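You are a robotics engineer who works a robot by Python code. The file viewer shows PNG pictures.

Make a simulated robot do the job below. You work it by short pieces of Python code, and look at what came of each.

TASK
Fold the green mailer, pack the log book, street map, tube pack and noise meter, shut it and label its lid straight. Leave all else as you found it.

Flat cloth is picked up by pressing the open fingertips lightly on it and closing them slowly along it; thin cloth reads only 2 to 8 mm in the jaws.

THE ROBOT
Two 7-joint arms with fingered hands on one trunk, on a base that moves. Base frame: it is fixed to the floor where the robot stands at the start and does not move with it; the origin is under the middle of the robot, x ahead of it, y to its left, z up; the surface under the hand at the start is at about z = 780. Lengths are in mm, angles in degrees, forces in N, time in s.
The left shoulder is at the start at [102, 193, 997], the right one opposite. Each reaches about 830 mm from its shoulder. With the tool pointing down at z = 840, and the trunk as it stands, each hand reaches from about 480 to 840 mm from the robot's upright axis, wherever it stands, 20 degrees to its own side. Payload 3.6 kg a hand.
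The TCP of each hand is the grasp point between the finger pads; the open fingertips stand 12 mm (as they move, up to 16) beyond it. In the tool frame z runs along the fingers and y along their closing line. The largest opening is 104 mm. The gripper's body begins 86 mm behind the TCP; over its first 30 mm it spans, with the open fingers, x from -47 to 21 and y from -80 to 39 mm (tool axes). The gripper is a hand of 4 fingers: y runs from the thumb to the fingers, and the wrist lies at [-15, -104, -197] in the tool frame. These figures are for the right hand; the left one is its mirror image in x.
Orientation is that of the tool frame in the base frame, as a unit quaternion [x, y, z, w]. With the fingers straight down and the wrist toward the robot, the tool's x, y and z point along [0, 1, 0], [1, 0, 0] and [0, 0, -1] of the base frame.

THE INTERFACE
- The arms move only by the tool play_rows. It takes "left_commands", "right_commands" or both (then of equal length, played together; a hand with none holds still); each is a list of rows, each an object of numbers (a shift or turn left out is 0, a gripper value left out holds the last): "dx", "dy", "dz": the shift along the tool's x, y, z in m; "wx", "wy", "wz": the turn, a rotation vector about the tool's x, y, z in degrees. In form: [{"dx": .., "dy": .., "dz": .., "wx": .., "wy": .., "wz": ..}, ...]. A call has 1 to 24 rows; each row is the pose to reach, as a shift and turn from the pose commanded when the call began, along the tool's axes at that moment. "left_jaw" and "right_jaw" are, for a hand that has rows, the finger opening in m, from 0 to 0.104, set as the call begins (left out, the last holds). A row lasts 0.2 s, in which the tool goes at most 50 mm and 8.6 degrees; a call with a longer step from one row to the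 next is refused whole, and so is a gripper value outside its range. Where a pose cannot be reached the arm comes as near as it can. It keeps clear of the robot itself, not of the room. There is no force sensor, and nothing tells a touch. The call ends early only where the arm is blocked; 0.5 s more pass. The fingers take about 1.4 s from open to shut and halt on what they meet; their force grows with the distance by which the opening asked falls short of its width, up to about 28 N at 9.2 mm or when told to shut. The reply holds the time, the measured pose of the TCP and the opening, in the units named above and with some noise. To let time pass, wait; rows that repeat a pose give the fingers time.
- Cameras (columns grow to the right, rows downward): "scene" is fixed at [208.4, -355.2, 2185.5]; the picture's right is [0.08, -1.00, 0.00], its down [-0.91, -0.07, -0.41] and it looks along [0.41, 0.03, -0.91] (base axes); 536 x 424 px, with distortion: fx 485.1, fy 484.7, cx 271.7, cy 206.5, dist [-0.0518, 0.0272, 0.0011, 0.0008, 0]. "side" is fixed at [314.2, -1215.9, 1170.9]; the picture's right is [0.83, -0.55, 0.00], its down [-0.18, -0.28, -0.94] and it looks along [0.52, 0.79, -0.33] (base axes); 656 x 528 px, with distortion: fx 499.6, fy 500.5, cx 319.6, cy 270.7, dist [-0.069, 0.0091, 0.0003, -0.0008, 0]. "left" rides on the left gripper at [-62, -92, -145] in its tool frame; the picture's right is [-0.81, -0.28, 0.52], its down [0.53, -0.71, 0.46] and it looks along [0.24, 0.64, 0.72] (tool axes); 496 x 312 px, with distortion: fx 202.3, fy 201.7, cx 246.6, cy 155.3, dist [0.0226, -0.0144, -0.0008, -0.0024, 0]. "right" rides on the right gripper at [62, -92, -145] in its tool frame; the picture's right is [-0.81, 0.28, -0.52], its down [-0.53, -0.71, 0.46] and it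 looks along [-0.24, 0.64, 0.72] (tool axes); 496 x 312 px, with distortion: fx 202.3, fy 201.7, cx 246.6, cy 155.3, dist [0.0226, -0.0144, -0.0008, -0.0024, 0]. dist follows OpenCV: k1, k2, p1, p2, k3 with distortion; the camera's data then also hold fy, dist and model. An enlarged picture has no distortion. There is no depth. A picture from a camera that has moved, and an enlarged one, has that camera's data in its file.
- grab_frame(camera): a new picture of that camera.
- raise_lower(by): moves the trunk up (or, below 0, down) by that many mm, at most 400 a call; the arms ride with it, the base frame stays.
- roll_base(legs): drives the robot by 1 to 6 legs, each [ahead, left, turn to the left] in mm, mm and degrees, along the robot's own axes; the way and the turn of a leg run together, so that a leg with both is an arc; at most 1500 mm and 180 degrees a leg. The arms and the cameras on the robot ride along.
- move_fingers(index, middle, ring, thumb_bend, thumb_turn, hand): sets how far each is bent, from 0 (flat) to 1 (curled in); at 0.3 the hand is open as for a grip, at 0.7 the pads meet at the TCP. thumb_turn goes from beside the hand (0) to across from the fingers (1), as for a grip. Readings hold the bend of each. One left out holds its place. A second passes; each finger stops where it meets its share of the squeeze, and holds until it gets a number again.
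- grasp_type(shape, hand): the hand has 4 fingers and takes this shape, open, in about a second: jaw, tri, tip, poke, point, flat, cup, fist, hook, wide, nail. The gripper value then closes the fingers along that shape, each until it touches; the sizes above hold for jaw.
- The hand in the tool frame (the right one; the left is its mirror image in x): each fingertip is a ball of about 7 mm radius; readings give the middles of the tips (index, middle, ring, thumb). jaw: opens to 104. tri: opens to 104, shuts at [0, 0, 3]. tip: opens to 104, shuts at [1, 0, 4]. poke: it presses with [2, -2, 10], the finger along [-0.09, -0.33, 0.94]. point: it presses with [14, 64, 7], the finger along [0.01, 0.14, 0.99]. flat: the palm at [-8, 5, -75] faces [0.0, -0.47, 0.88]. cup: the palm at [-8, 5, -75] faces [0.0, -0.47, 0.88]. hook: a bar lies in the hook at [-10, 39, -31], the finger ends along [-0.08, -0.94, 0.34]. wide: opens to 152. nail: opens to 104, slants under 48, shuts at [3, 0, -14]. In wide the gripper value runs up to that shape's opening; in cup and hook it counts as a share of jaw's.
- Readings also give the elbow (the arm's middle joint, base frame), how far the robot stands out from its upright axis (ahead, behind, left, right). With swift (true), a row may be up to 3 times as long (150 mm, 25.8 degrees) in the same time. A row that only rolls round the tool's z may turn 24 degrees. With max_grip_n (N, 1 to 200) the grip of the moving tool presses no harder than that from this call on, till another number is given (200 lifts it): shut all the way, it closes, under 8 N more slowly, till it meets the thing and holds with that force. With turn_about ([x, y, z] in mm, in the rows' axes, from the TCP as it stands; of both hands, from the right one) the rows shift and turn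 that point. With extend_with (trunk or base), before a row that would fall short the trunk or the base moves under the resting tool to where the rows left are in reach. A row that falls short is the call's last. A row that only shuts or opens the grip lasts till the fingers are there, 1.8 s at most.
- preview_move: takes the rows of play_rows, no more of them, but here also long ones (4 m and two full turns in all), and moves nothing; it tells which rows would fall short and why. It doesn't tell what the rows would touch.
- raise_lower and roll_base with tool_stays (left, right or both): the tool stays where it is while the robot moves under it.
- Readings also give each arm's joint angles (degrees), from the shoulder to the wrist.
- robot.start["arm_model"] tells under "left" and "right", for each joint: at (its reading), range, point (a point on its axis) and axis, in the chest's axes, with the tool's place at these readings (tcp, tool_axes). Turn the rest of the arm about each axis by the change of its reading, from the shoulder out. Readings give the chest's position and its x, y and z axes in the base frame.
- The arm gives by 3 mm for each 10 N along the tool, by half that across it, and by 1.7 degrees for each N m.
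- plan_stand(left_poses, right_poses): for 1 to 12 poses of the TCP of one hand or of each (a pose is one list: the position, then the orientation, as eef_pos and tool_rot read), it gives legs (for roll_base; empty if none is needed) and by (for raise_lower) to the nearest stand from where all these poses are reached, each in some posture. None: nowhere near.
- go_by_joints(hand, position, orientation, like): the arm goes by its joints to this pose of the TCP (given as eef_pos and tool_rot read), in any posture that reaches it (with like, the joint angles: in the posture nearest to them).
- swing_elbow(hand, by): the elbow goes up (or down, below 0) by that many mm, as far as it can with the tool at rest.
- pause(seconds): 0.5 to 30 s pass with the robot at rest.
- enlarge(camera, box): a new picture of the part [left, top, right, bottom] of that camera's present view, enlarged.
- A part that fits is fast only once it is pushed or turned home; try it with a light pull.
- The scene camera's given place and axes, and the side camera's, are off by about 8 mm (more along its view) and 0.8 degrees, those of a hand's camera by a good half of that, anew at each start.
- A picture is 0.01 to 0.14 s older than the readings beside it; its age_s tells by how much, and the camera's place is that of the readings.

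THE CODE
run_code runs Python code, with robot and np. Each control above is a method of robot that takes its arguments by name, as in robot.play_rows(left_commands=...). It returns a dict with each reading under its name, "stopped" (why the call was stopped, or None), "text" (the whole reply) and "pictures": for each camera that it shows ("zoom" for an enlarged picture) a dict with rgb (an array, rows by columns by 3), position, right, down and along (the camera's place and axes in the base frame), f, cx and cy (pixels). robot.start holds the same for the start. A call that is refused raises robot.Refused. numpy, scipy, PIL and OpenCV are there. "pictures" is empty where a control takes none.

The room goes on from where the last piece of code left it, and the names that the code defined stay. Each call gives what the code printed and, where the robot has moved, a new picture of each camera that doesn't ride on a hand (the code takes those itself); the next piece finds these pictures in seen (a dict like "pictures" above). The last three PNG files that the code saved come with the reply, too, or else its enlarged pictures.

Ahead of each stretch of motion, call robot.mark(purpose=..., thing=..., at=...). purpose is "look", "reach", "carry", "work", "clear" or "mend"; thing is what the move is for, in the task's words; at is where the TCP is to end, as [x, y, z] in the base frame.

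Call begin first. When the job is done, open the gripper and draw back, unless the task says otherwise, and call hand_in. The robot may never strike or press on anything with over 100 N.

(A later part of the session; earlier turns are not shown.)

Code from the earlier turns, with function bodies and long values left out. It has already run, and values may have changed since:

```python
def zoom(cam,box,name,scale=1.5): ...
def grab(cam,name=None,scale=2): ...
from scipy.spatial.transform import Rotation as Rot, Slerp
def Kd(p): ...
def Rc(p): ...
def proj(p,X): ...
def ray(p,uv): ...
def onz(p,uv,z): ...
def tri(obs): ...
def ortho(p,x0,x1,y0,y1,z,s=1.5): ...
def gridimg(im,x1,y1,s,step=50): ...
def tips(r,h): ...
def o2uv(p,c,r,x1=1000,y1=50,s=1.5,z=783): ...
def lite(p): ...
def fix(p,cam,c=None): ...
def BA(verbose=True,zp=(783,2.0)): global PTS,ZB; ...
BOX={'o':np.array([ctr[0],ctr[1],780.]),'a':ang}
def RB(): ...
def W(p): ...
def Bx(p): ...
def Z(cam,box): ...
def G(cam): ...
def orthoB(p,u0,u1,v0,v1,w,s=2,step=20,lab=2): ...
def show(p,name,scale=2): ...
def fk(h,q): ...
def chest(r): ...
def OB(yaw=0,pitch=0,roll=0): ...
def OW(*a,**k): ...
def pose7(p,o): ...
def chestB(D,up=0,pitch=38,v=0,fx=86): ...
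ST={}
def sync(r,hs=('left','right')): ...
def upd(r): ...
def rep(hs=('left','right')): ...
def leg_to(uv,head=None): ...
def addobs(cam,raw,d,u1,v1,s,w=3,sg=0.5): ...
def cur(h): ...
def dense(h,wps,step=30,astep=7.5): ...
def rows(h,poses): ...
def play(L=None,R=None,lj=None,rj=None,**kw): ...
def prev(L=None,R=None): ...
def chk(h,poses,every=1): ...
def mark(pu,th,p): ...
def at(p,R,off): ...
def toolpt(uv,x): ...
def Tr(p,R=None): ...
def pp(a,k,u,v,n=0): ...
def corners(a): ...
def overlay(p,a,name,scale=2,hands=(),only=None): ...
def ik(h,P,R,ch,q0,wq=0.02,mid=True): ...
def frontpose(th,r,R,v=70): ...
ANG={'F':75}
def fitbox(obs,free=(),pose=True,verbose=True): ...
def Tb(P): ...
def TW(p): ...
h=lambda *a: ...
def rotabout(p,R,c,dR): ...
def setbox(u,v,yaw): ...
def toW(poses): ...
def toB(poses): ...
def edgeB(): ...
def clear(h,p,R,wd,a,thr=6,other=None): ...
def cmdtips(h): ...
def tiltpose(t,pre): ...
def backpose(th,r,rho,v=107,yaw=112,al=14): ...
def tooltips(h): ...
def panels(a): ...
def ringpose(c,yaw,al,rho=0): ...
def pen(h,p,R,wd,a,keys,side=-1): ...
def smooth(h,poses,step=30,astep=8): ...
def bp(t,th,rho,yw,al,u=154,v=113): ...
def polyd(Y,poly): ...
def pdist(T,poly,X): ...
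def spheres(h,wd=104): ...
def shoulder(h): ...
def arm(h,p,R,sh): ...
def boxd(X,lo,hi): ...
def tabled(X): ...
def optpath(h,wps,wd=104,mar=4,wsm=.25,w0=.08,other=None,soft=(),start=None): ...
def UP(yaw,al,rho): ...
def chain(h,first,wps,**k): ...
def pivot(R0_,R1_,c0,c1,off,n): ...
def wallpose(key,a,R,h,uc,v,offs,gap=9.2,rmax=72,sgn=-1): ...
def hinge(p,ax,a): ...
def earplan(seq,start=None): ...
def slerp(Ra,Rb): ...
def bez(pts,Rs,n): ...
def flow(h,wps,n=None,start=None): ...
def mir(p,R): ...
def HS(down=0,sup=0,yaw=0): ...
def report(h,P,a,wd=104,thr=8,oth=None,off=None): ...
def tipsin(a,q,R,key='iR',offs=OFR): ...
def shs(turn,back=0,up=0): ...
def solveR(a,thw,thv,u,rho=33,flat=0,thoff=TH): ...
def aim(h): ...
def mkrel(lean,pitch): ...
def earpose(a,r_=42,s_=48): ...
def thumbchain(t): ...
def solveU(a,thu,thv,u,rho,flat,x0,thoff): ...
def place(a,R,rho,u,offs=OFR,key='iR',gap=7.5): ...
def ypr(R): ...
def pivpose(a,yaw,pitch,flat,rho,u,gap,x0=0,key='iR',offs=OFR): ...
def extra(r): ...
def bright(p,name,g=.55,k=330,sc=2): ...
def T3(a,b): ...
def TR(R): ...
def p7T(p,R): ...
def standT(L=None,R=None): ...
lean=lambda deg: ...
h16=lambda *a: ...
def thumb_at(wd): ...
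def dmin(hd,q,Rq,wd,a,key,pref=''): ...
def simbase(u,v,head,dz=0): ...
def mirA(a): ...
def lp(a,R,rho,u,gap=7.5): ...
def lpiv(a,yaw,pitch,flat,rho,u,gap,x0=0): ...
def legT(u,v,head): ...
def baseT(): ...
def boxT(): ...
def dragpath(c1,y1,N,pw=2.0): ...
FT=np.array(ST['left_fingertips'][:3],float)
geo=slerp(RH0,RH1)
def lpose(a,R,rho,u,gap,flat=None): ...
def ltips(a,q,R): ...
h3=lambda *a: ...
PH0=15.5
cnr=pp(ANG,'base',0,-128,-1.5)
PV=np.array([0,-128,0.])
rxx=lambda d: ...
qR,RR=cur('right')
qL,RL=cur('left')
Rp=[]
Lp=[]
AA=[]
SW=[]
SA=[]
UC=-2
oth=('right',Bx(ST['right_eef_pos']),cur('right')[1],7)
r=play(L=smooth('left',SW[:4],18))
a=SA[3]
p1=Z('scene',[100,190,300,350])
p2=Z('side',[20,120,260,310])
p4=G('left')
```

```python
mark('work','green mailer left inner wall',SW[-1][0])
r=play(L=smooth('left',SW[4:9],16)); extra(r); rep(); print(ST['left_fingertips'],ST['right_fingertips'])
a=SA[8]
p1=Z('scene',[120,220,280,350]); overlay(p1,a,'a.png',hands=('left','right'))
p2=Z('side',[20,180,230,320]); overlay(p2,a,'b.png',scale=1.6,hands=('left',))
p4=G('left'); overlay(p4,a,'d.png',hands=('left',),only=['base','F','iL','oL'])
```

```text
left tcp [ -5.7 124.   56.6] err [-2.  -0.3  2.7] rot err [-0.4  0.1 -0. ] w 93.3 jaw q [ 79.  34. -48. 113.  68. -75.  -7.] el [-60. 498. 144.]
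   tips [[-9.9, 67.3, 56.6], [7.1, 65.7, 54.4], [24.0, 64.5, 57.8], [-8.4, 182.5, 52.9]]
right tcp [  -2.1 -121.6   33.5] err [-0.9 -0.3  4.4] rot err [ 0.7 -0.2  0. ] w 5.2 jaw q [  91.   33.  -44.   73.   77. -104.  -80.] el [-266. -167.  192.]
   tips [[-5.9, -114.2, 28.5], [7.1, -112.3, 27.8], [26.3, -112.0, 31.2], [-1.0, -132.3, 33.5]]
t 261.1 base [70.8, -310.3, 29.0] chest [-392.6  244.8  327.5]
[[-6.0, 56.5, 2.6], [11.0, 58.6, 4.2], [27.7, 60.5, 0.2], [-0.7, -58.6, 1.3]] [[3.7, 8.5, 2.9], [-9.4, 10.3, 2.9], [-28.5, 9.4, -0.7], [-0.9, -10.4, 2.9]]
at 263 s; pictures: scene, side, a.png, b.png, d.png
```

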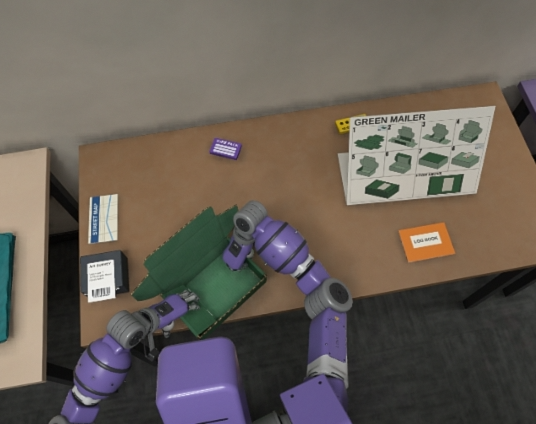

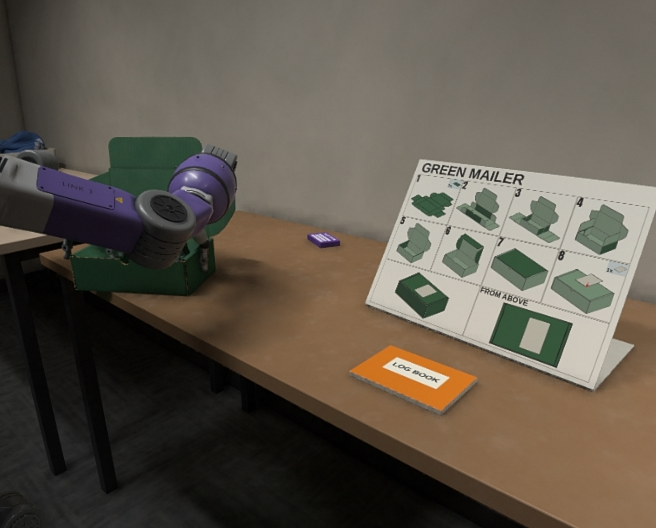

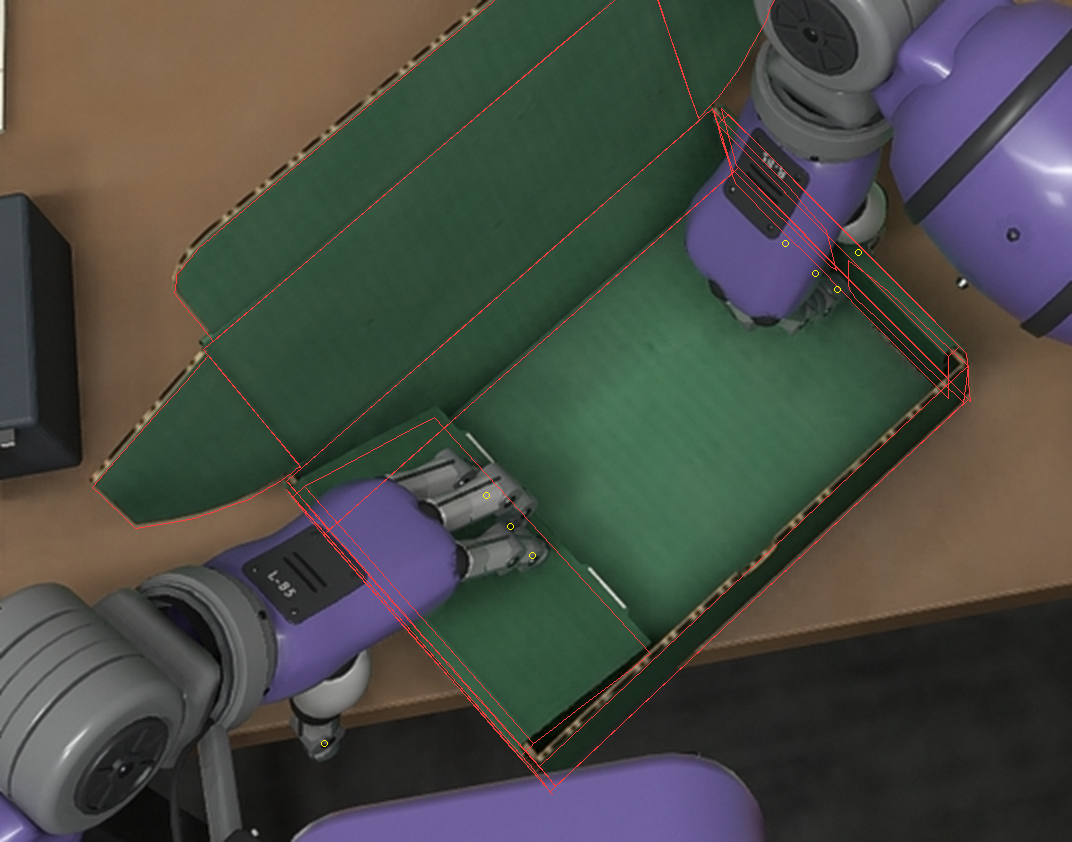

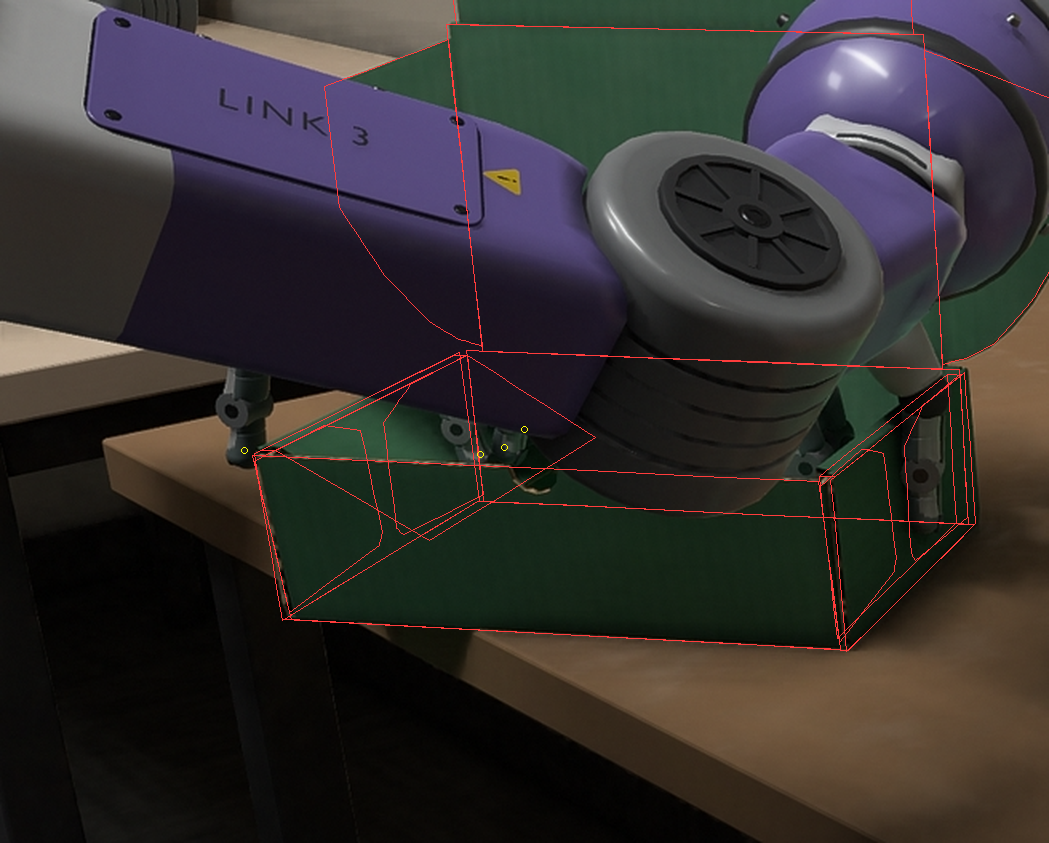

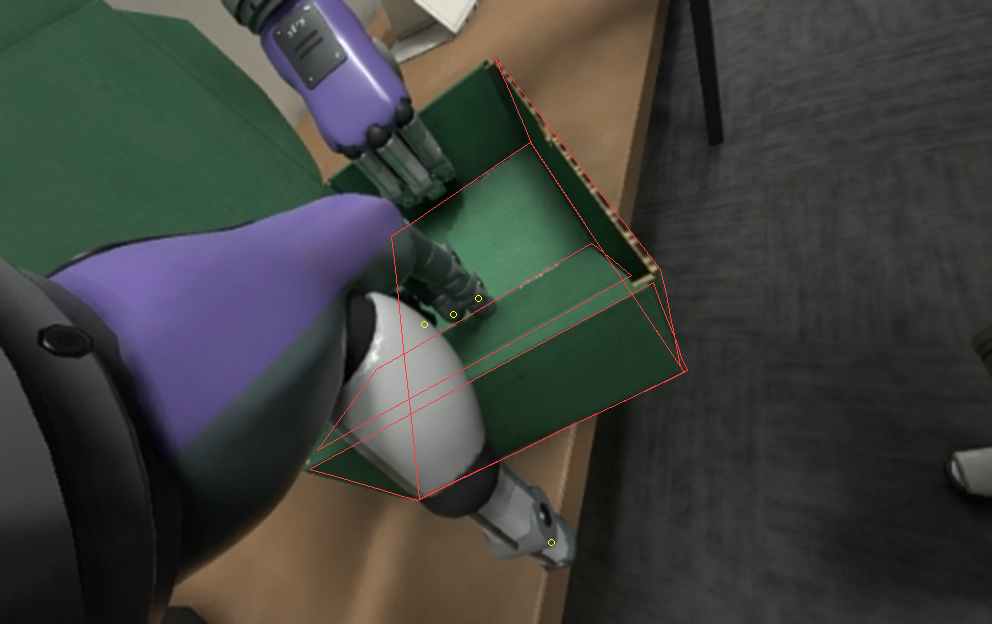

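```python
r=upd(robot.move_fingers(thumb_bend=0.63,hand='left')); print(ST['left_fingertips'],ST['left_bend'])
r=play(L=[(np.array([-2,125.5,48.]),OB(-90)),(np.array([-1,127.5,42.]),OB(-90)),(np.array([-1,129,37.5]),OB(-90))]); extra(r); rep(['left']); print(ST['left_fingertips'])
p4=G('left'); overlay(p4,dict(SA[9]),'b.png',hands=('left',),only=['base','F','iL','oL'])
r=upd(robot.move_fingers(index=0.7,middle=0.7,ring=0.7,thumb_bend=0.71,hand='left')); extra(r); rep(); print(ST['left_fingertips'],ST['left_bend'])
a=dict(ANG,oL=90,iL=180,sL=90,eFL=90,eBL=90)
p1=Z('scene',[140,250,250,345]); overlay(p1,a,'a.png',hands=('left','right'),only=['base','oL','iL'])
p4=G('left'); overlay(p4,a,'d.png',hands=('left',),only=['base','F','iL','oL'])
```

```text
[[-6.2, 42.9, 7.0], [11.0, 58.6, 4.2], [27.7, 60.5, 0.2], [-6.1, -18.4, 3.0]] [0.39, 0.3, 0.3, 0.48, 0.98]
left tcp [ -3.7 127.4  38. ] err [-2.7 -1.6  0.5] rot err [-0.3 -0.1  0.2] w 42.9 fingers q [ 79.  34. -50. 113.  66. -75. -10.] el [-60. 499. 143.]
   tips [[-9.5, 87.5, 31.0], [7.5, 68.8, 34.1], [24.2, 67.0, 38.2], [-9.8, 145.7, 34.9]]
t 266.9 base [70.8, -310.3, 29.0] chest [-392.7  244.9  327.6]
[[-6.0, 39.8, 7.2], [11.0, 58.6, 4.2], [27.7, 60.5, 0.2], [-6.1, -18.4, 3.0]]
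left tcp [ -2.9 125.1  36.6] err [-1.9 -3.9 -0.9] rot err [-0.3 -0.  -0.1] w 21.2 fingers q [ 79.  34. -50. 112.  66. -75. -10.] el [-60. 499. 141.]
   tips [[-11.3, 98.4, 28.7], [8.6, 98.5, 28.5], [26.4, 102.2, 34.7], [-10.0, 135.1, 33.3]]
right tcp [  -2.6 -120.7   34.1] err [-1.4  0.6  5. ] rot err [ 0.7 -0.3  0.1] w 4.6 jaw q [  91.   32.  -44.   73.   78. -104.  -80.] el [-266. -166.  188.]
   tips [[-6.9, -111.2, 27.6], [8.9, -111.6, 27.9], [25.8, -111.0, 31.9], [-2.3, -130.2, 34.1]]
t 268.2 base [70.8, -310.3, 29.0] chest [-392.4  244.7  327.5]
[[-8.4, 26.6, 8.0], [11.5, 26.5, 8.2], [29.3, 22.8, 2.0], [-7.2, -10.1, 3.3]] [0.5, 0.53, 0.57, 0.69, 0.98]
at 269 s; pictures: scene, side, b.png, a.png, d.png
```

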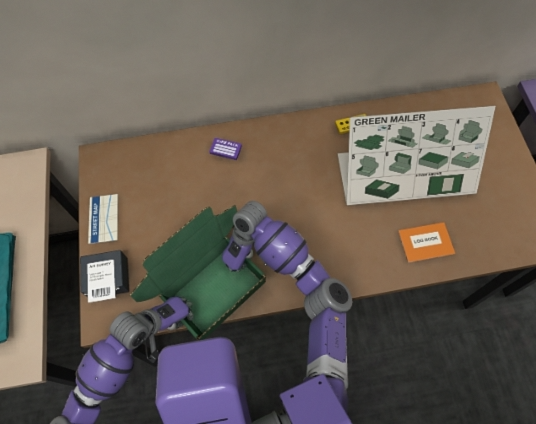

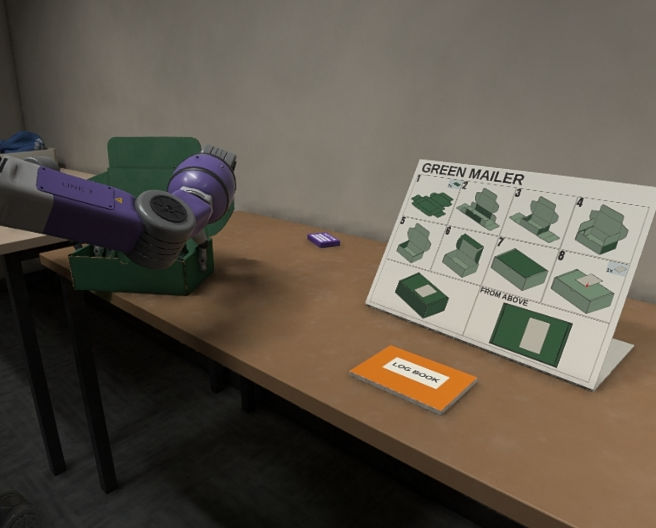

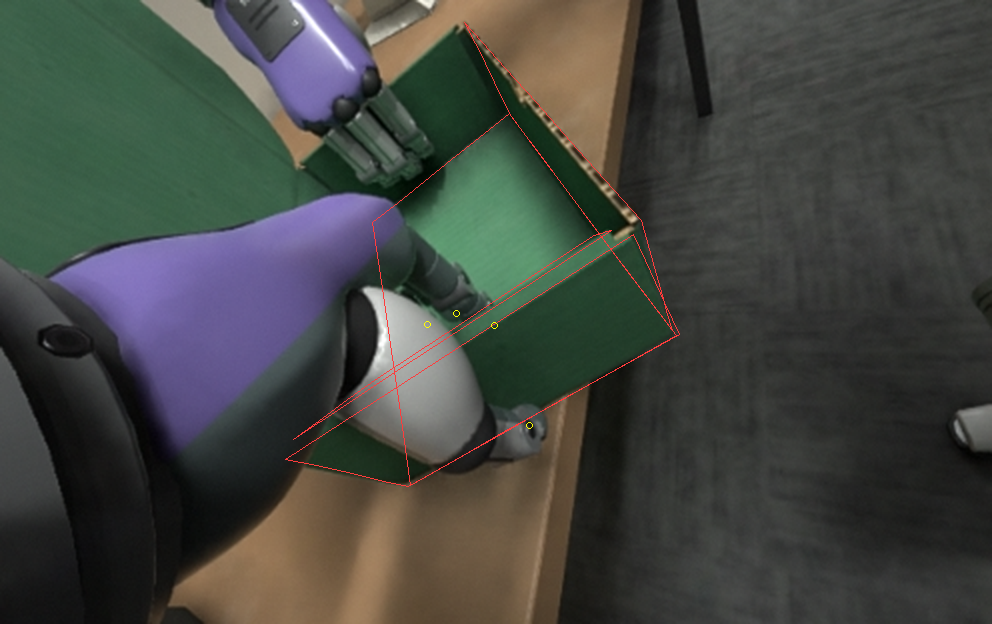

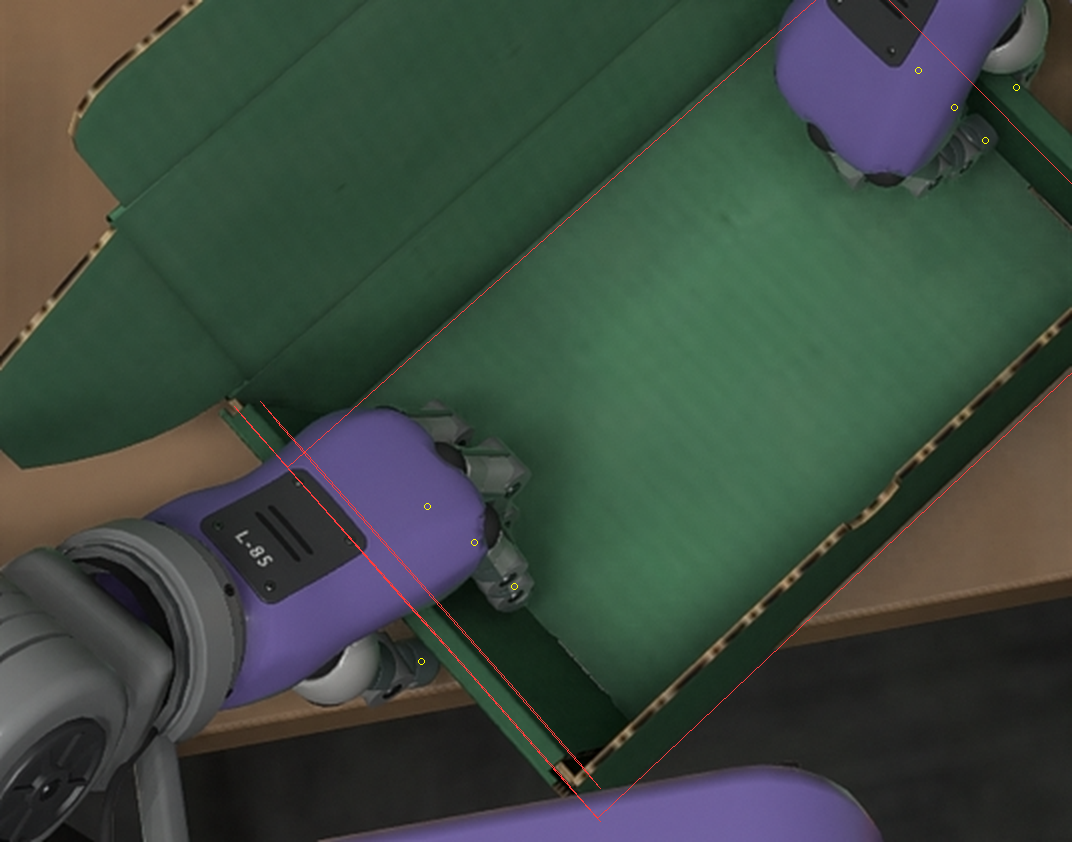

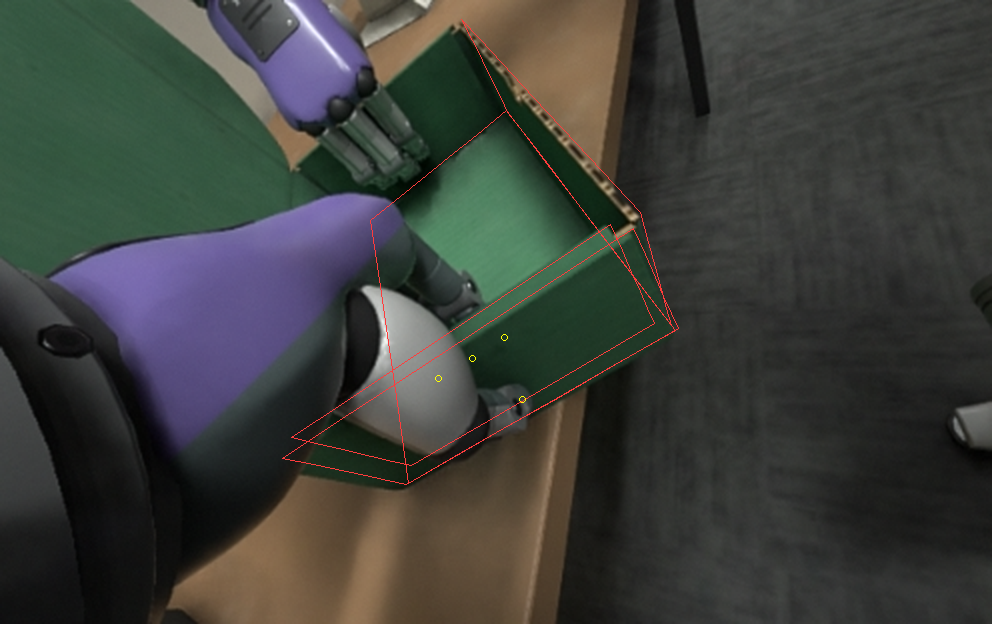

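```python
q,Rq=cur('left'); mark('work','green mailer left tabs',q+[0,-1,-10])
r=play(L=[(q+[0,-1,0],Rq)],lj=0,max_grip_n=200); extra(r); rep(); print(ST['left_fingertips'],ST['left_bend'])
p1=Z('scene',[140,250,250,345]); overlay(p1,a,'a.png',hands=('left','right'),only=['base','oL','iL'])
p4=G('left'); overlay(p4,a,'d.png',hands=('left',),only=['base','F','iL','oL'])
bright(Z('side',[55,225,135,300]),'b.png',.6,300,1)
```

```text
left tcp [ -2.8 126.8  37.1] err [-1.8 -1.2 -0.4] rot err [-0.3 -0.  -0.1] w 3.7 jaw q [ 79.  34. -50. 112.  66. -75. -10.] el [-59. 498. 136.]
   tips [[-9.0, 115.0, 31.2], [9.0, 114.2, 33.1], [25.3, 112.5, 37.1], [-4.8, 133.0, 36.4]]
right tcp [  -2.1 -120.4   34.2] err [-0.8  0.9  5.1] rot err [ 0.7 -0.3 -0.1] w 5.5 jaw q [  91.   33.  -44.   73.   77. -104.  -80.] el [-267. -166.  190.]
   tips [[-8.3, -111.6, 28.1], [8.5, -111.6, 28.3], [26.0, -111.5, 31.5], [-2.0, -130.1, 33.0]]
t 270.3 base [70.8, -310.3, 29.0] chest [-392.5  245.   327.5]
[[-6.2, 11.8, 6.0], [11.8, 12.6, 4.1], [28.1, 14.3, 0.1], [-2.0, -6.2, 0.7]] [0.63, 0.66, 0.66, 0.69, 1.0]
at 270 s; pictures: scene, side, a.png, d.png, b.png
```

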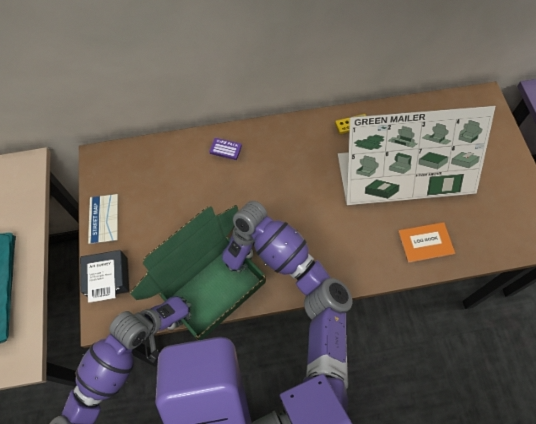

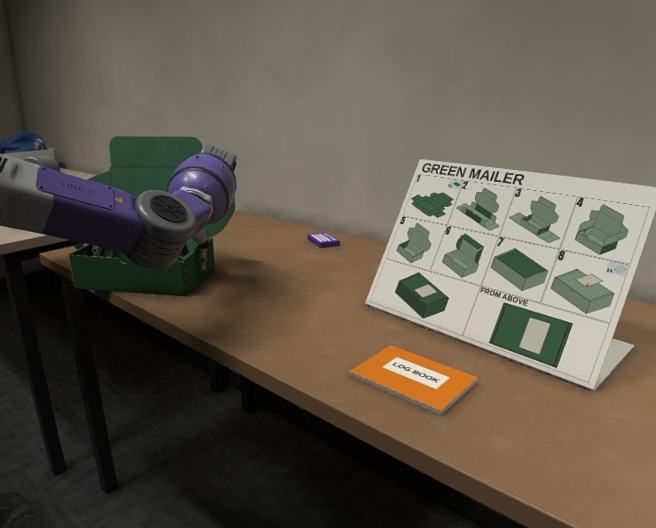

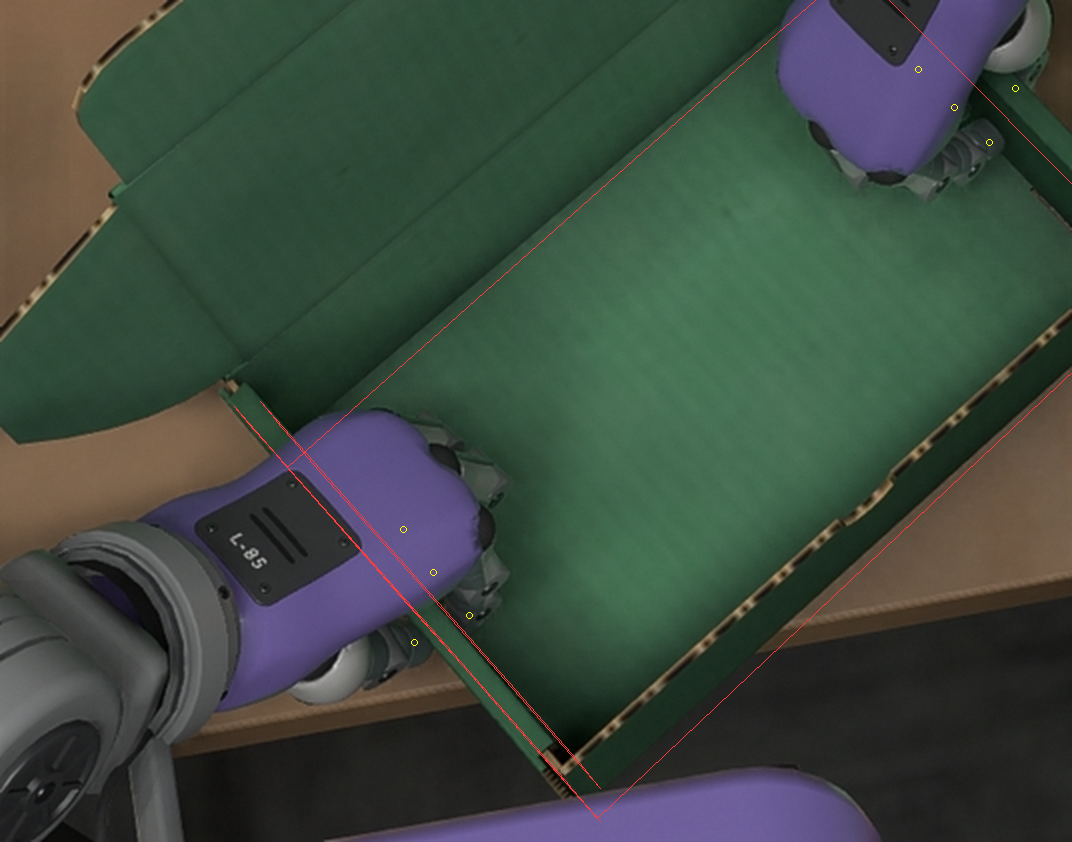

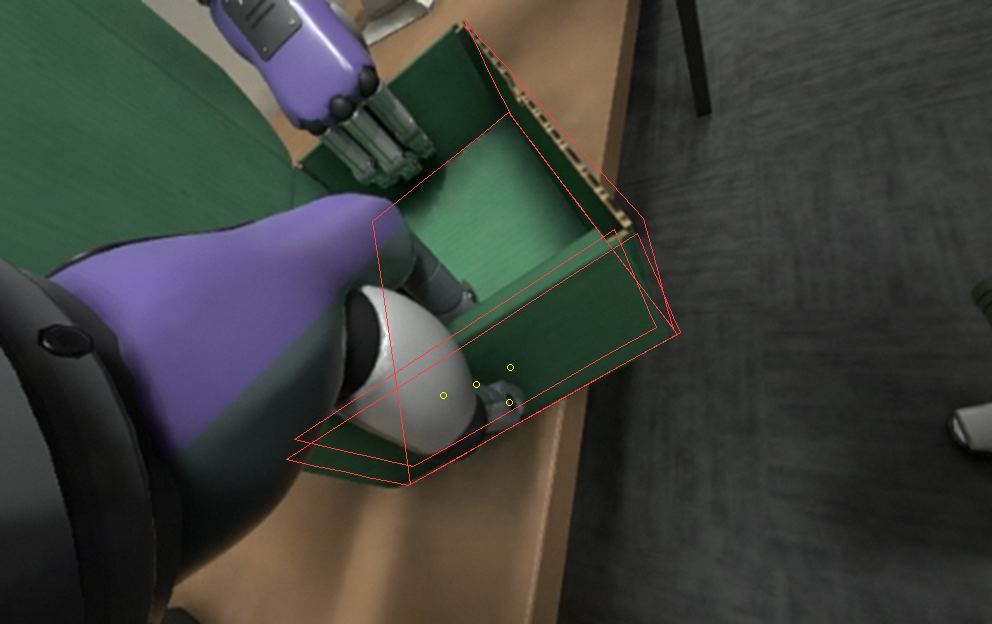

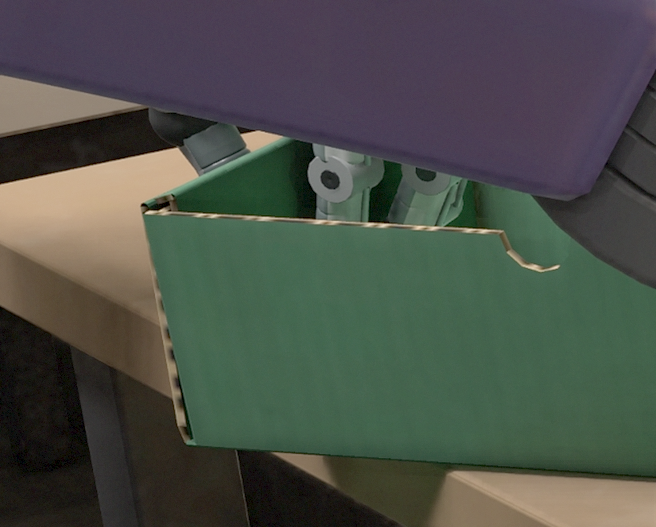

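```python
q,Rq=cur('left')
r=play(L=[(q+[0,-.5*k/4,-16*k/4],Rq) for k in range(1,5)],lj=0,max_grip_n=12); extra(r); rep(); print(ST['left_fingertips'],ST['left_bend'])
p1=Z('scene',[140,250,250,345]); overlay(p1,a,'a.png',hands=('left','right'),only=['base','oL','iL'])
bright(Z('left',[280,90,350,140]),'d.png',.6,300,2)
bright(Z('side',[62,238,112,278]),'b.png',.6,300,1)
```

```text
left tcp [ -1.7 126.5  31.6] err [-0.7 -1.  10.1] rot err [-0.8 -0.4  0.1] w 6.3 jaw q [ 78.  34. -50. 112.  65. -74. -11.] el [-64. 499. 140.]
   tips [[-9.2, 116.4, 25.9], [9.3, 114.5, 28.9], [26.3, 113.5, 32.0], [-3.2, 134.2, 30.2]]
right tcp [  -2.2 -120.3   34.3] err [-1.   0.9  5.2] rot err [ 0.7 -0.5 -0.1] w 5.4 jaw q [  91.   33.  -44.   73.   77. -104.  -80.] el [-267. -166.  190.]
   tips [[-8.5, -111.6, 28.2], [8.3, -111.6, 28.5], [26.7, -111.4, 31.4], [-2.1, -130.1, 33.1]]
t 271.6 base [70.8, -310.3, 29.0] chest [-394.1  245.6  326.8]
[[-7.6, 10.0, 5.8], [11.0, 11.9, 2.9], [28.0, 13.0, 0.0], [-1.5, -7.8, 1.3]] [0.64, 0.67, 0.66, 0.66, 1.0]
at 272 s; pictures: scene, side, a.png, d.png, b.png
```

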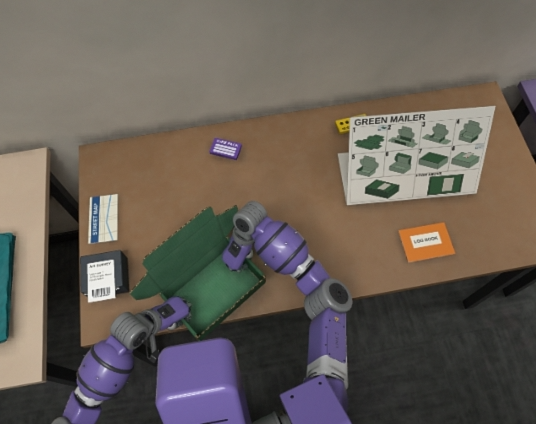

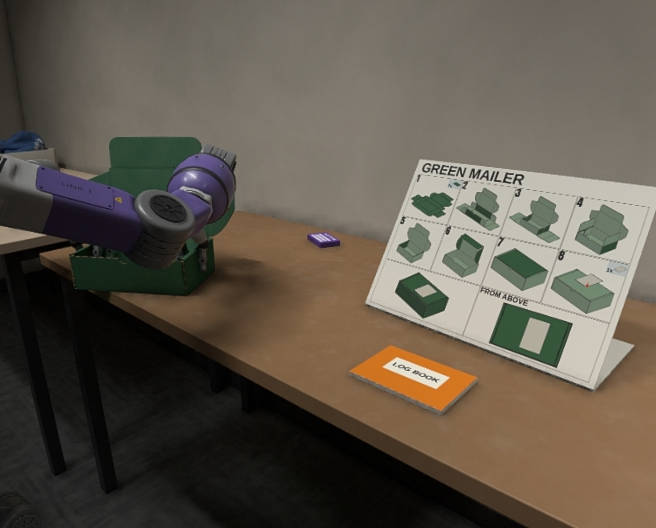

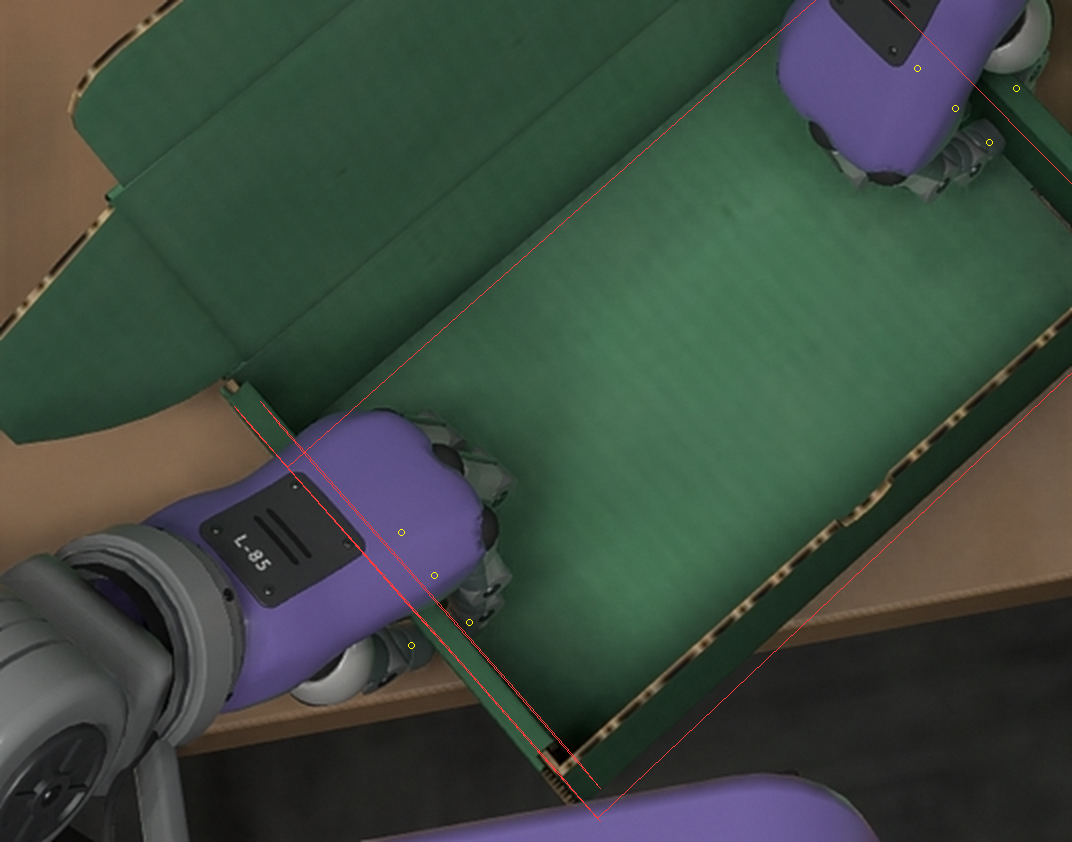

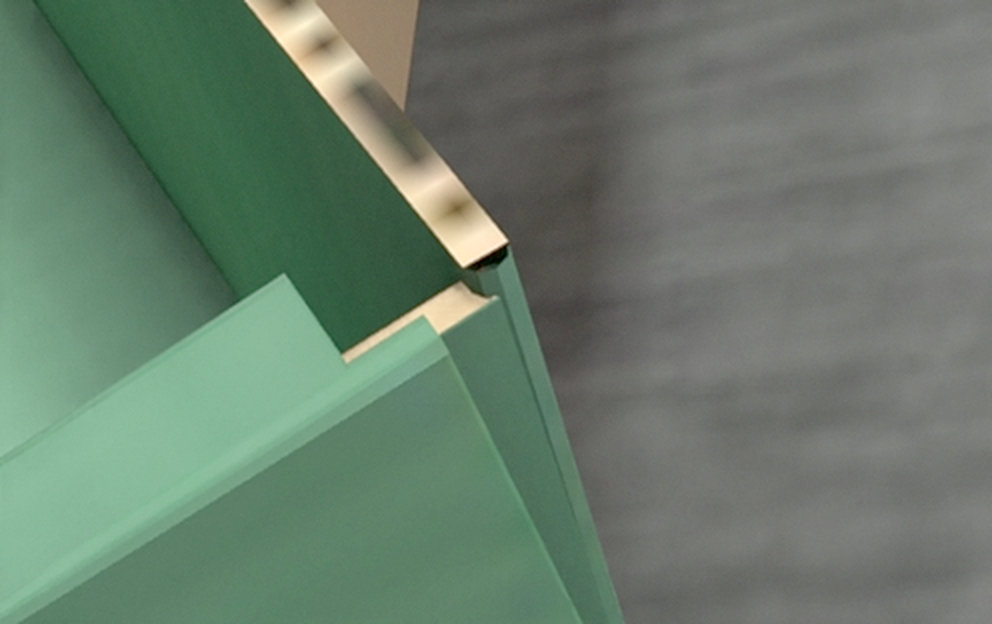

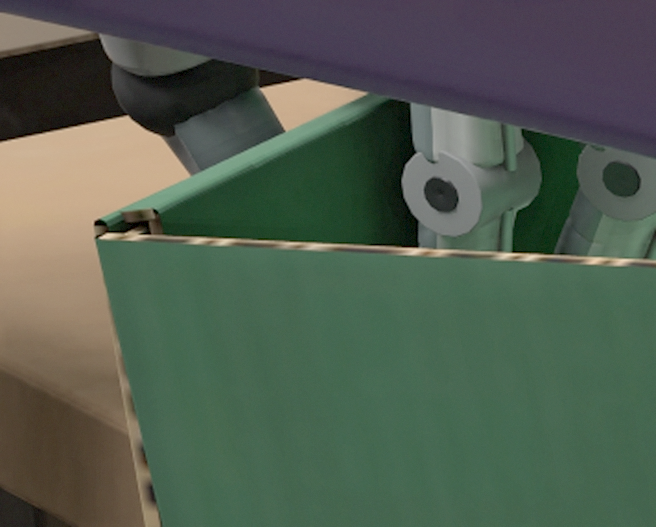

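```python
ANG.update(oL=90,iL=180,sL=90,eFL=90,eBL=90)
p3=G('right'); bright(p3,'a.png',.6,300,2)
pL=G('left'); uv=proj(pL,W([-42,-118,3]))[0]; print(uv)
bright(Z('left',[uv[0]-22,uv[1]-16,uv[0]+22,uv[1]+16]),'d.png',.6,300,2)
p1=Z('scene',[120,195,290,350]); overlay(p1,ANG,'b.png',hands=('left','right'))
```

```text
[237.2  69.4]
at 272 s; pictures: a.png, d.png, b.png
```

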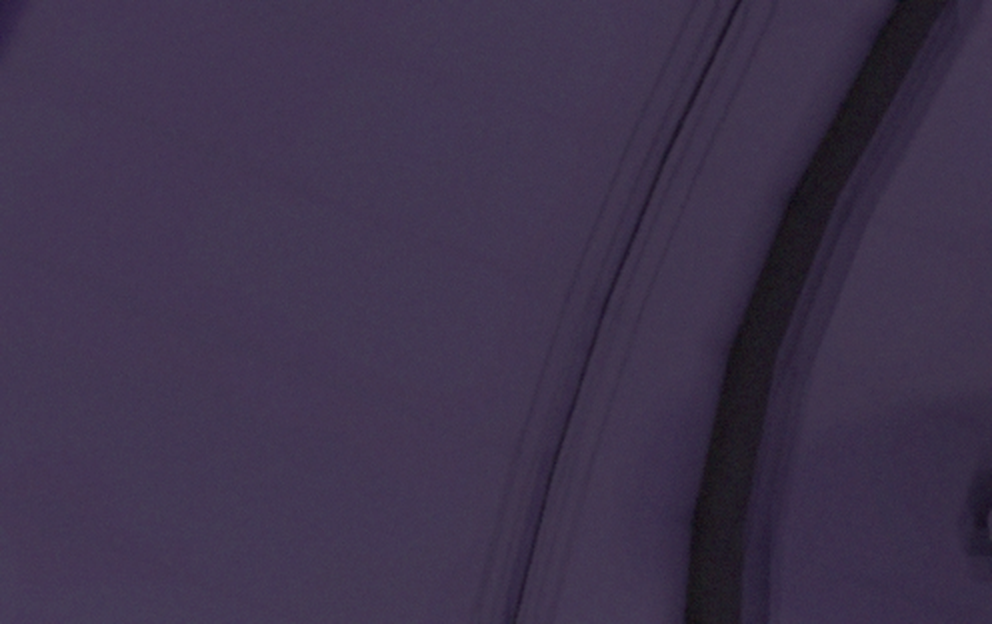

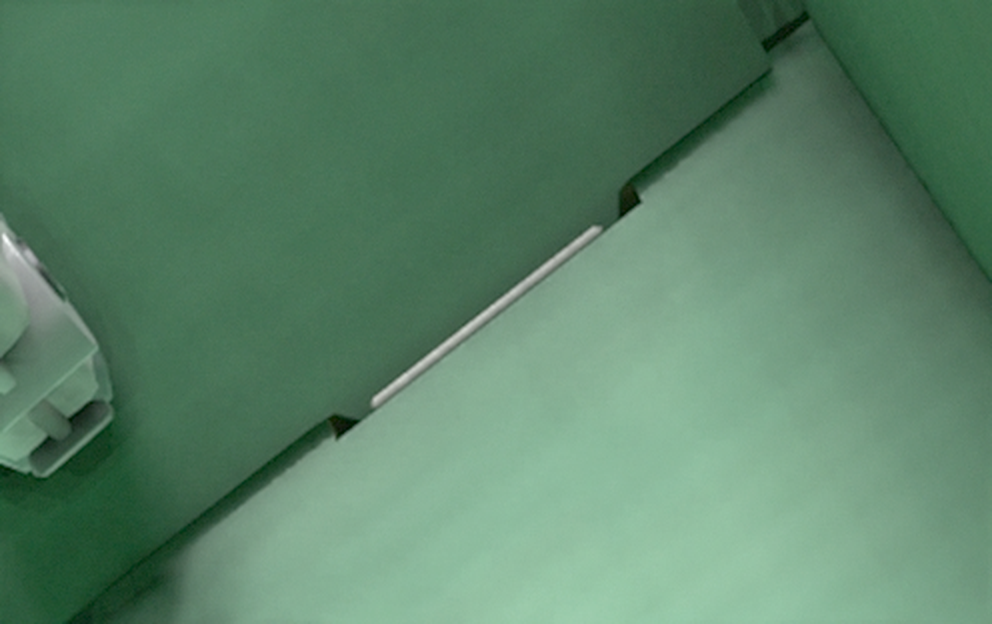

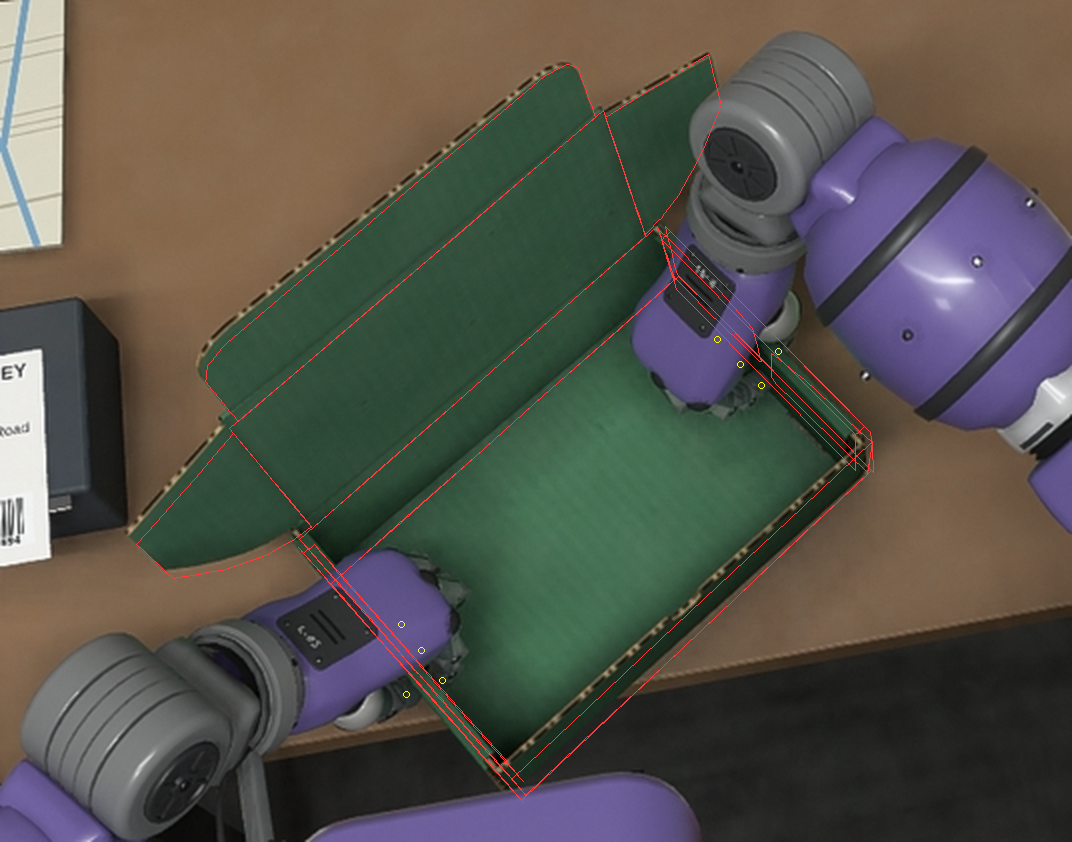

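```python
q,Rq=cur('left'); mark('clear','green mailer left side wall',q+[0,0,12])
r=play(L=[(q+[0,-.5,6],Rq),(q+[0,-1,10],Rq)]); extra(r)
r=play(L=[(q+[0,-2,11],Rq),(q+[0,-3,14],Rq),(q+[0,-4,18],Rq)],lj=44,max_grip_n=200); extra(r); rep(); print(ST['left_fingertips'])
p1=Z('scene',[120,195,290,350]); overlay(p1,ANG,'a.png',hands=('left','right'))
p4=G('left'); overlay(p4,ANG,'d.png',hands=('left',),only=['base','F','iL','oL'])
bright(Z('side',[62,238,112,278]),'b.png',.6,300,1)
for u in (500,600,700,800,900): r=standT(R=[([u,-100,300],OB(0,60))])
```

```text
left tcp [ -1.8 123.1  39.4] err [-0.8 -0.4 -0.1] rot err [-0.2 -0.1  0.2] w 34.6 jaw q [ 79.  33. -50. 112.  66. -75. -10.] el [-60. 491. 143.]
   tips [[-8.2, 95.4, 33.8], [9.2, 96.2, 34.9], [26.3, 98.0, 38.6], [-0.7, 149.9, 36.4]]
right tcp [  -2.1 -120.4   34.3] err [-0.9  0.9  5.2] rot err [ 0.5 -0.3 -0.1] w 4.8 jaw q [  91.   33.  -44.   73.   77. -104.  -80.] el [-267. -166.  190.]
   tips [[-8.4, -111.7, 28.2], [8.4, -111.7, 28.4], [26.3, -111.3, 31.2], [-2.1, -130.2, 33.1]]
t 273.6 base [70.8, -310.3, 29.0] chest [-391.9  245.   327.1]
[[-6.5, 27.6, 5.7], [10.9, 26.9, 4.6], [28.0, 25.2, 0.9], [1.2, -26.8, 2.9]]
legs: [[225.0, 0.0, 0.0]] | by: 0.0 -> table [-315.  150.] head 14.0
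legs: [[300.0, -75.0, 0.0]] | by: 0.0 -> table [-224.   96.] head 14.0
legs: [[375.0, -225.0, 0.0]] | by: 0.0 -> table [-115.  -32.] head 14.0
legs: None | by: None -> table [-533.   96.] head 14.0
legs: None | by: None -> table [-533.   96.] head 14.0
at 274 s; pictures: scene, side, a.png, d.png, b.png
```

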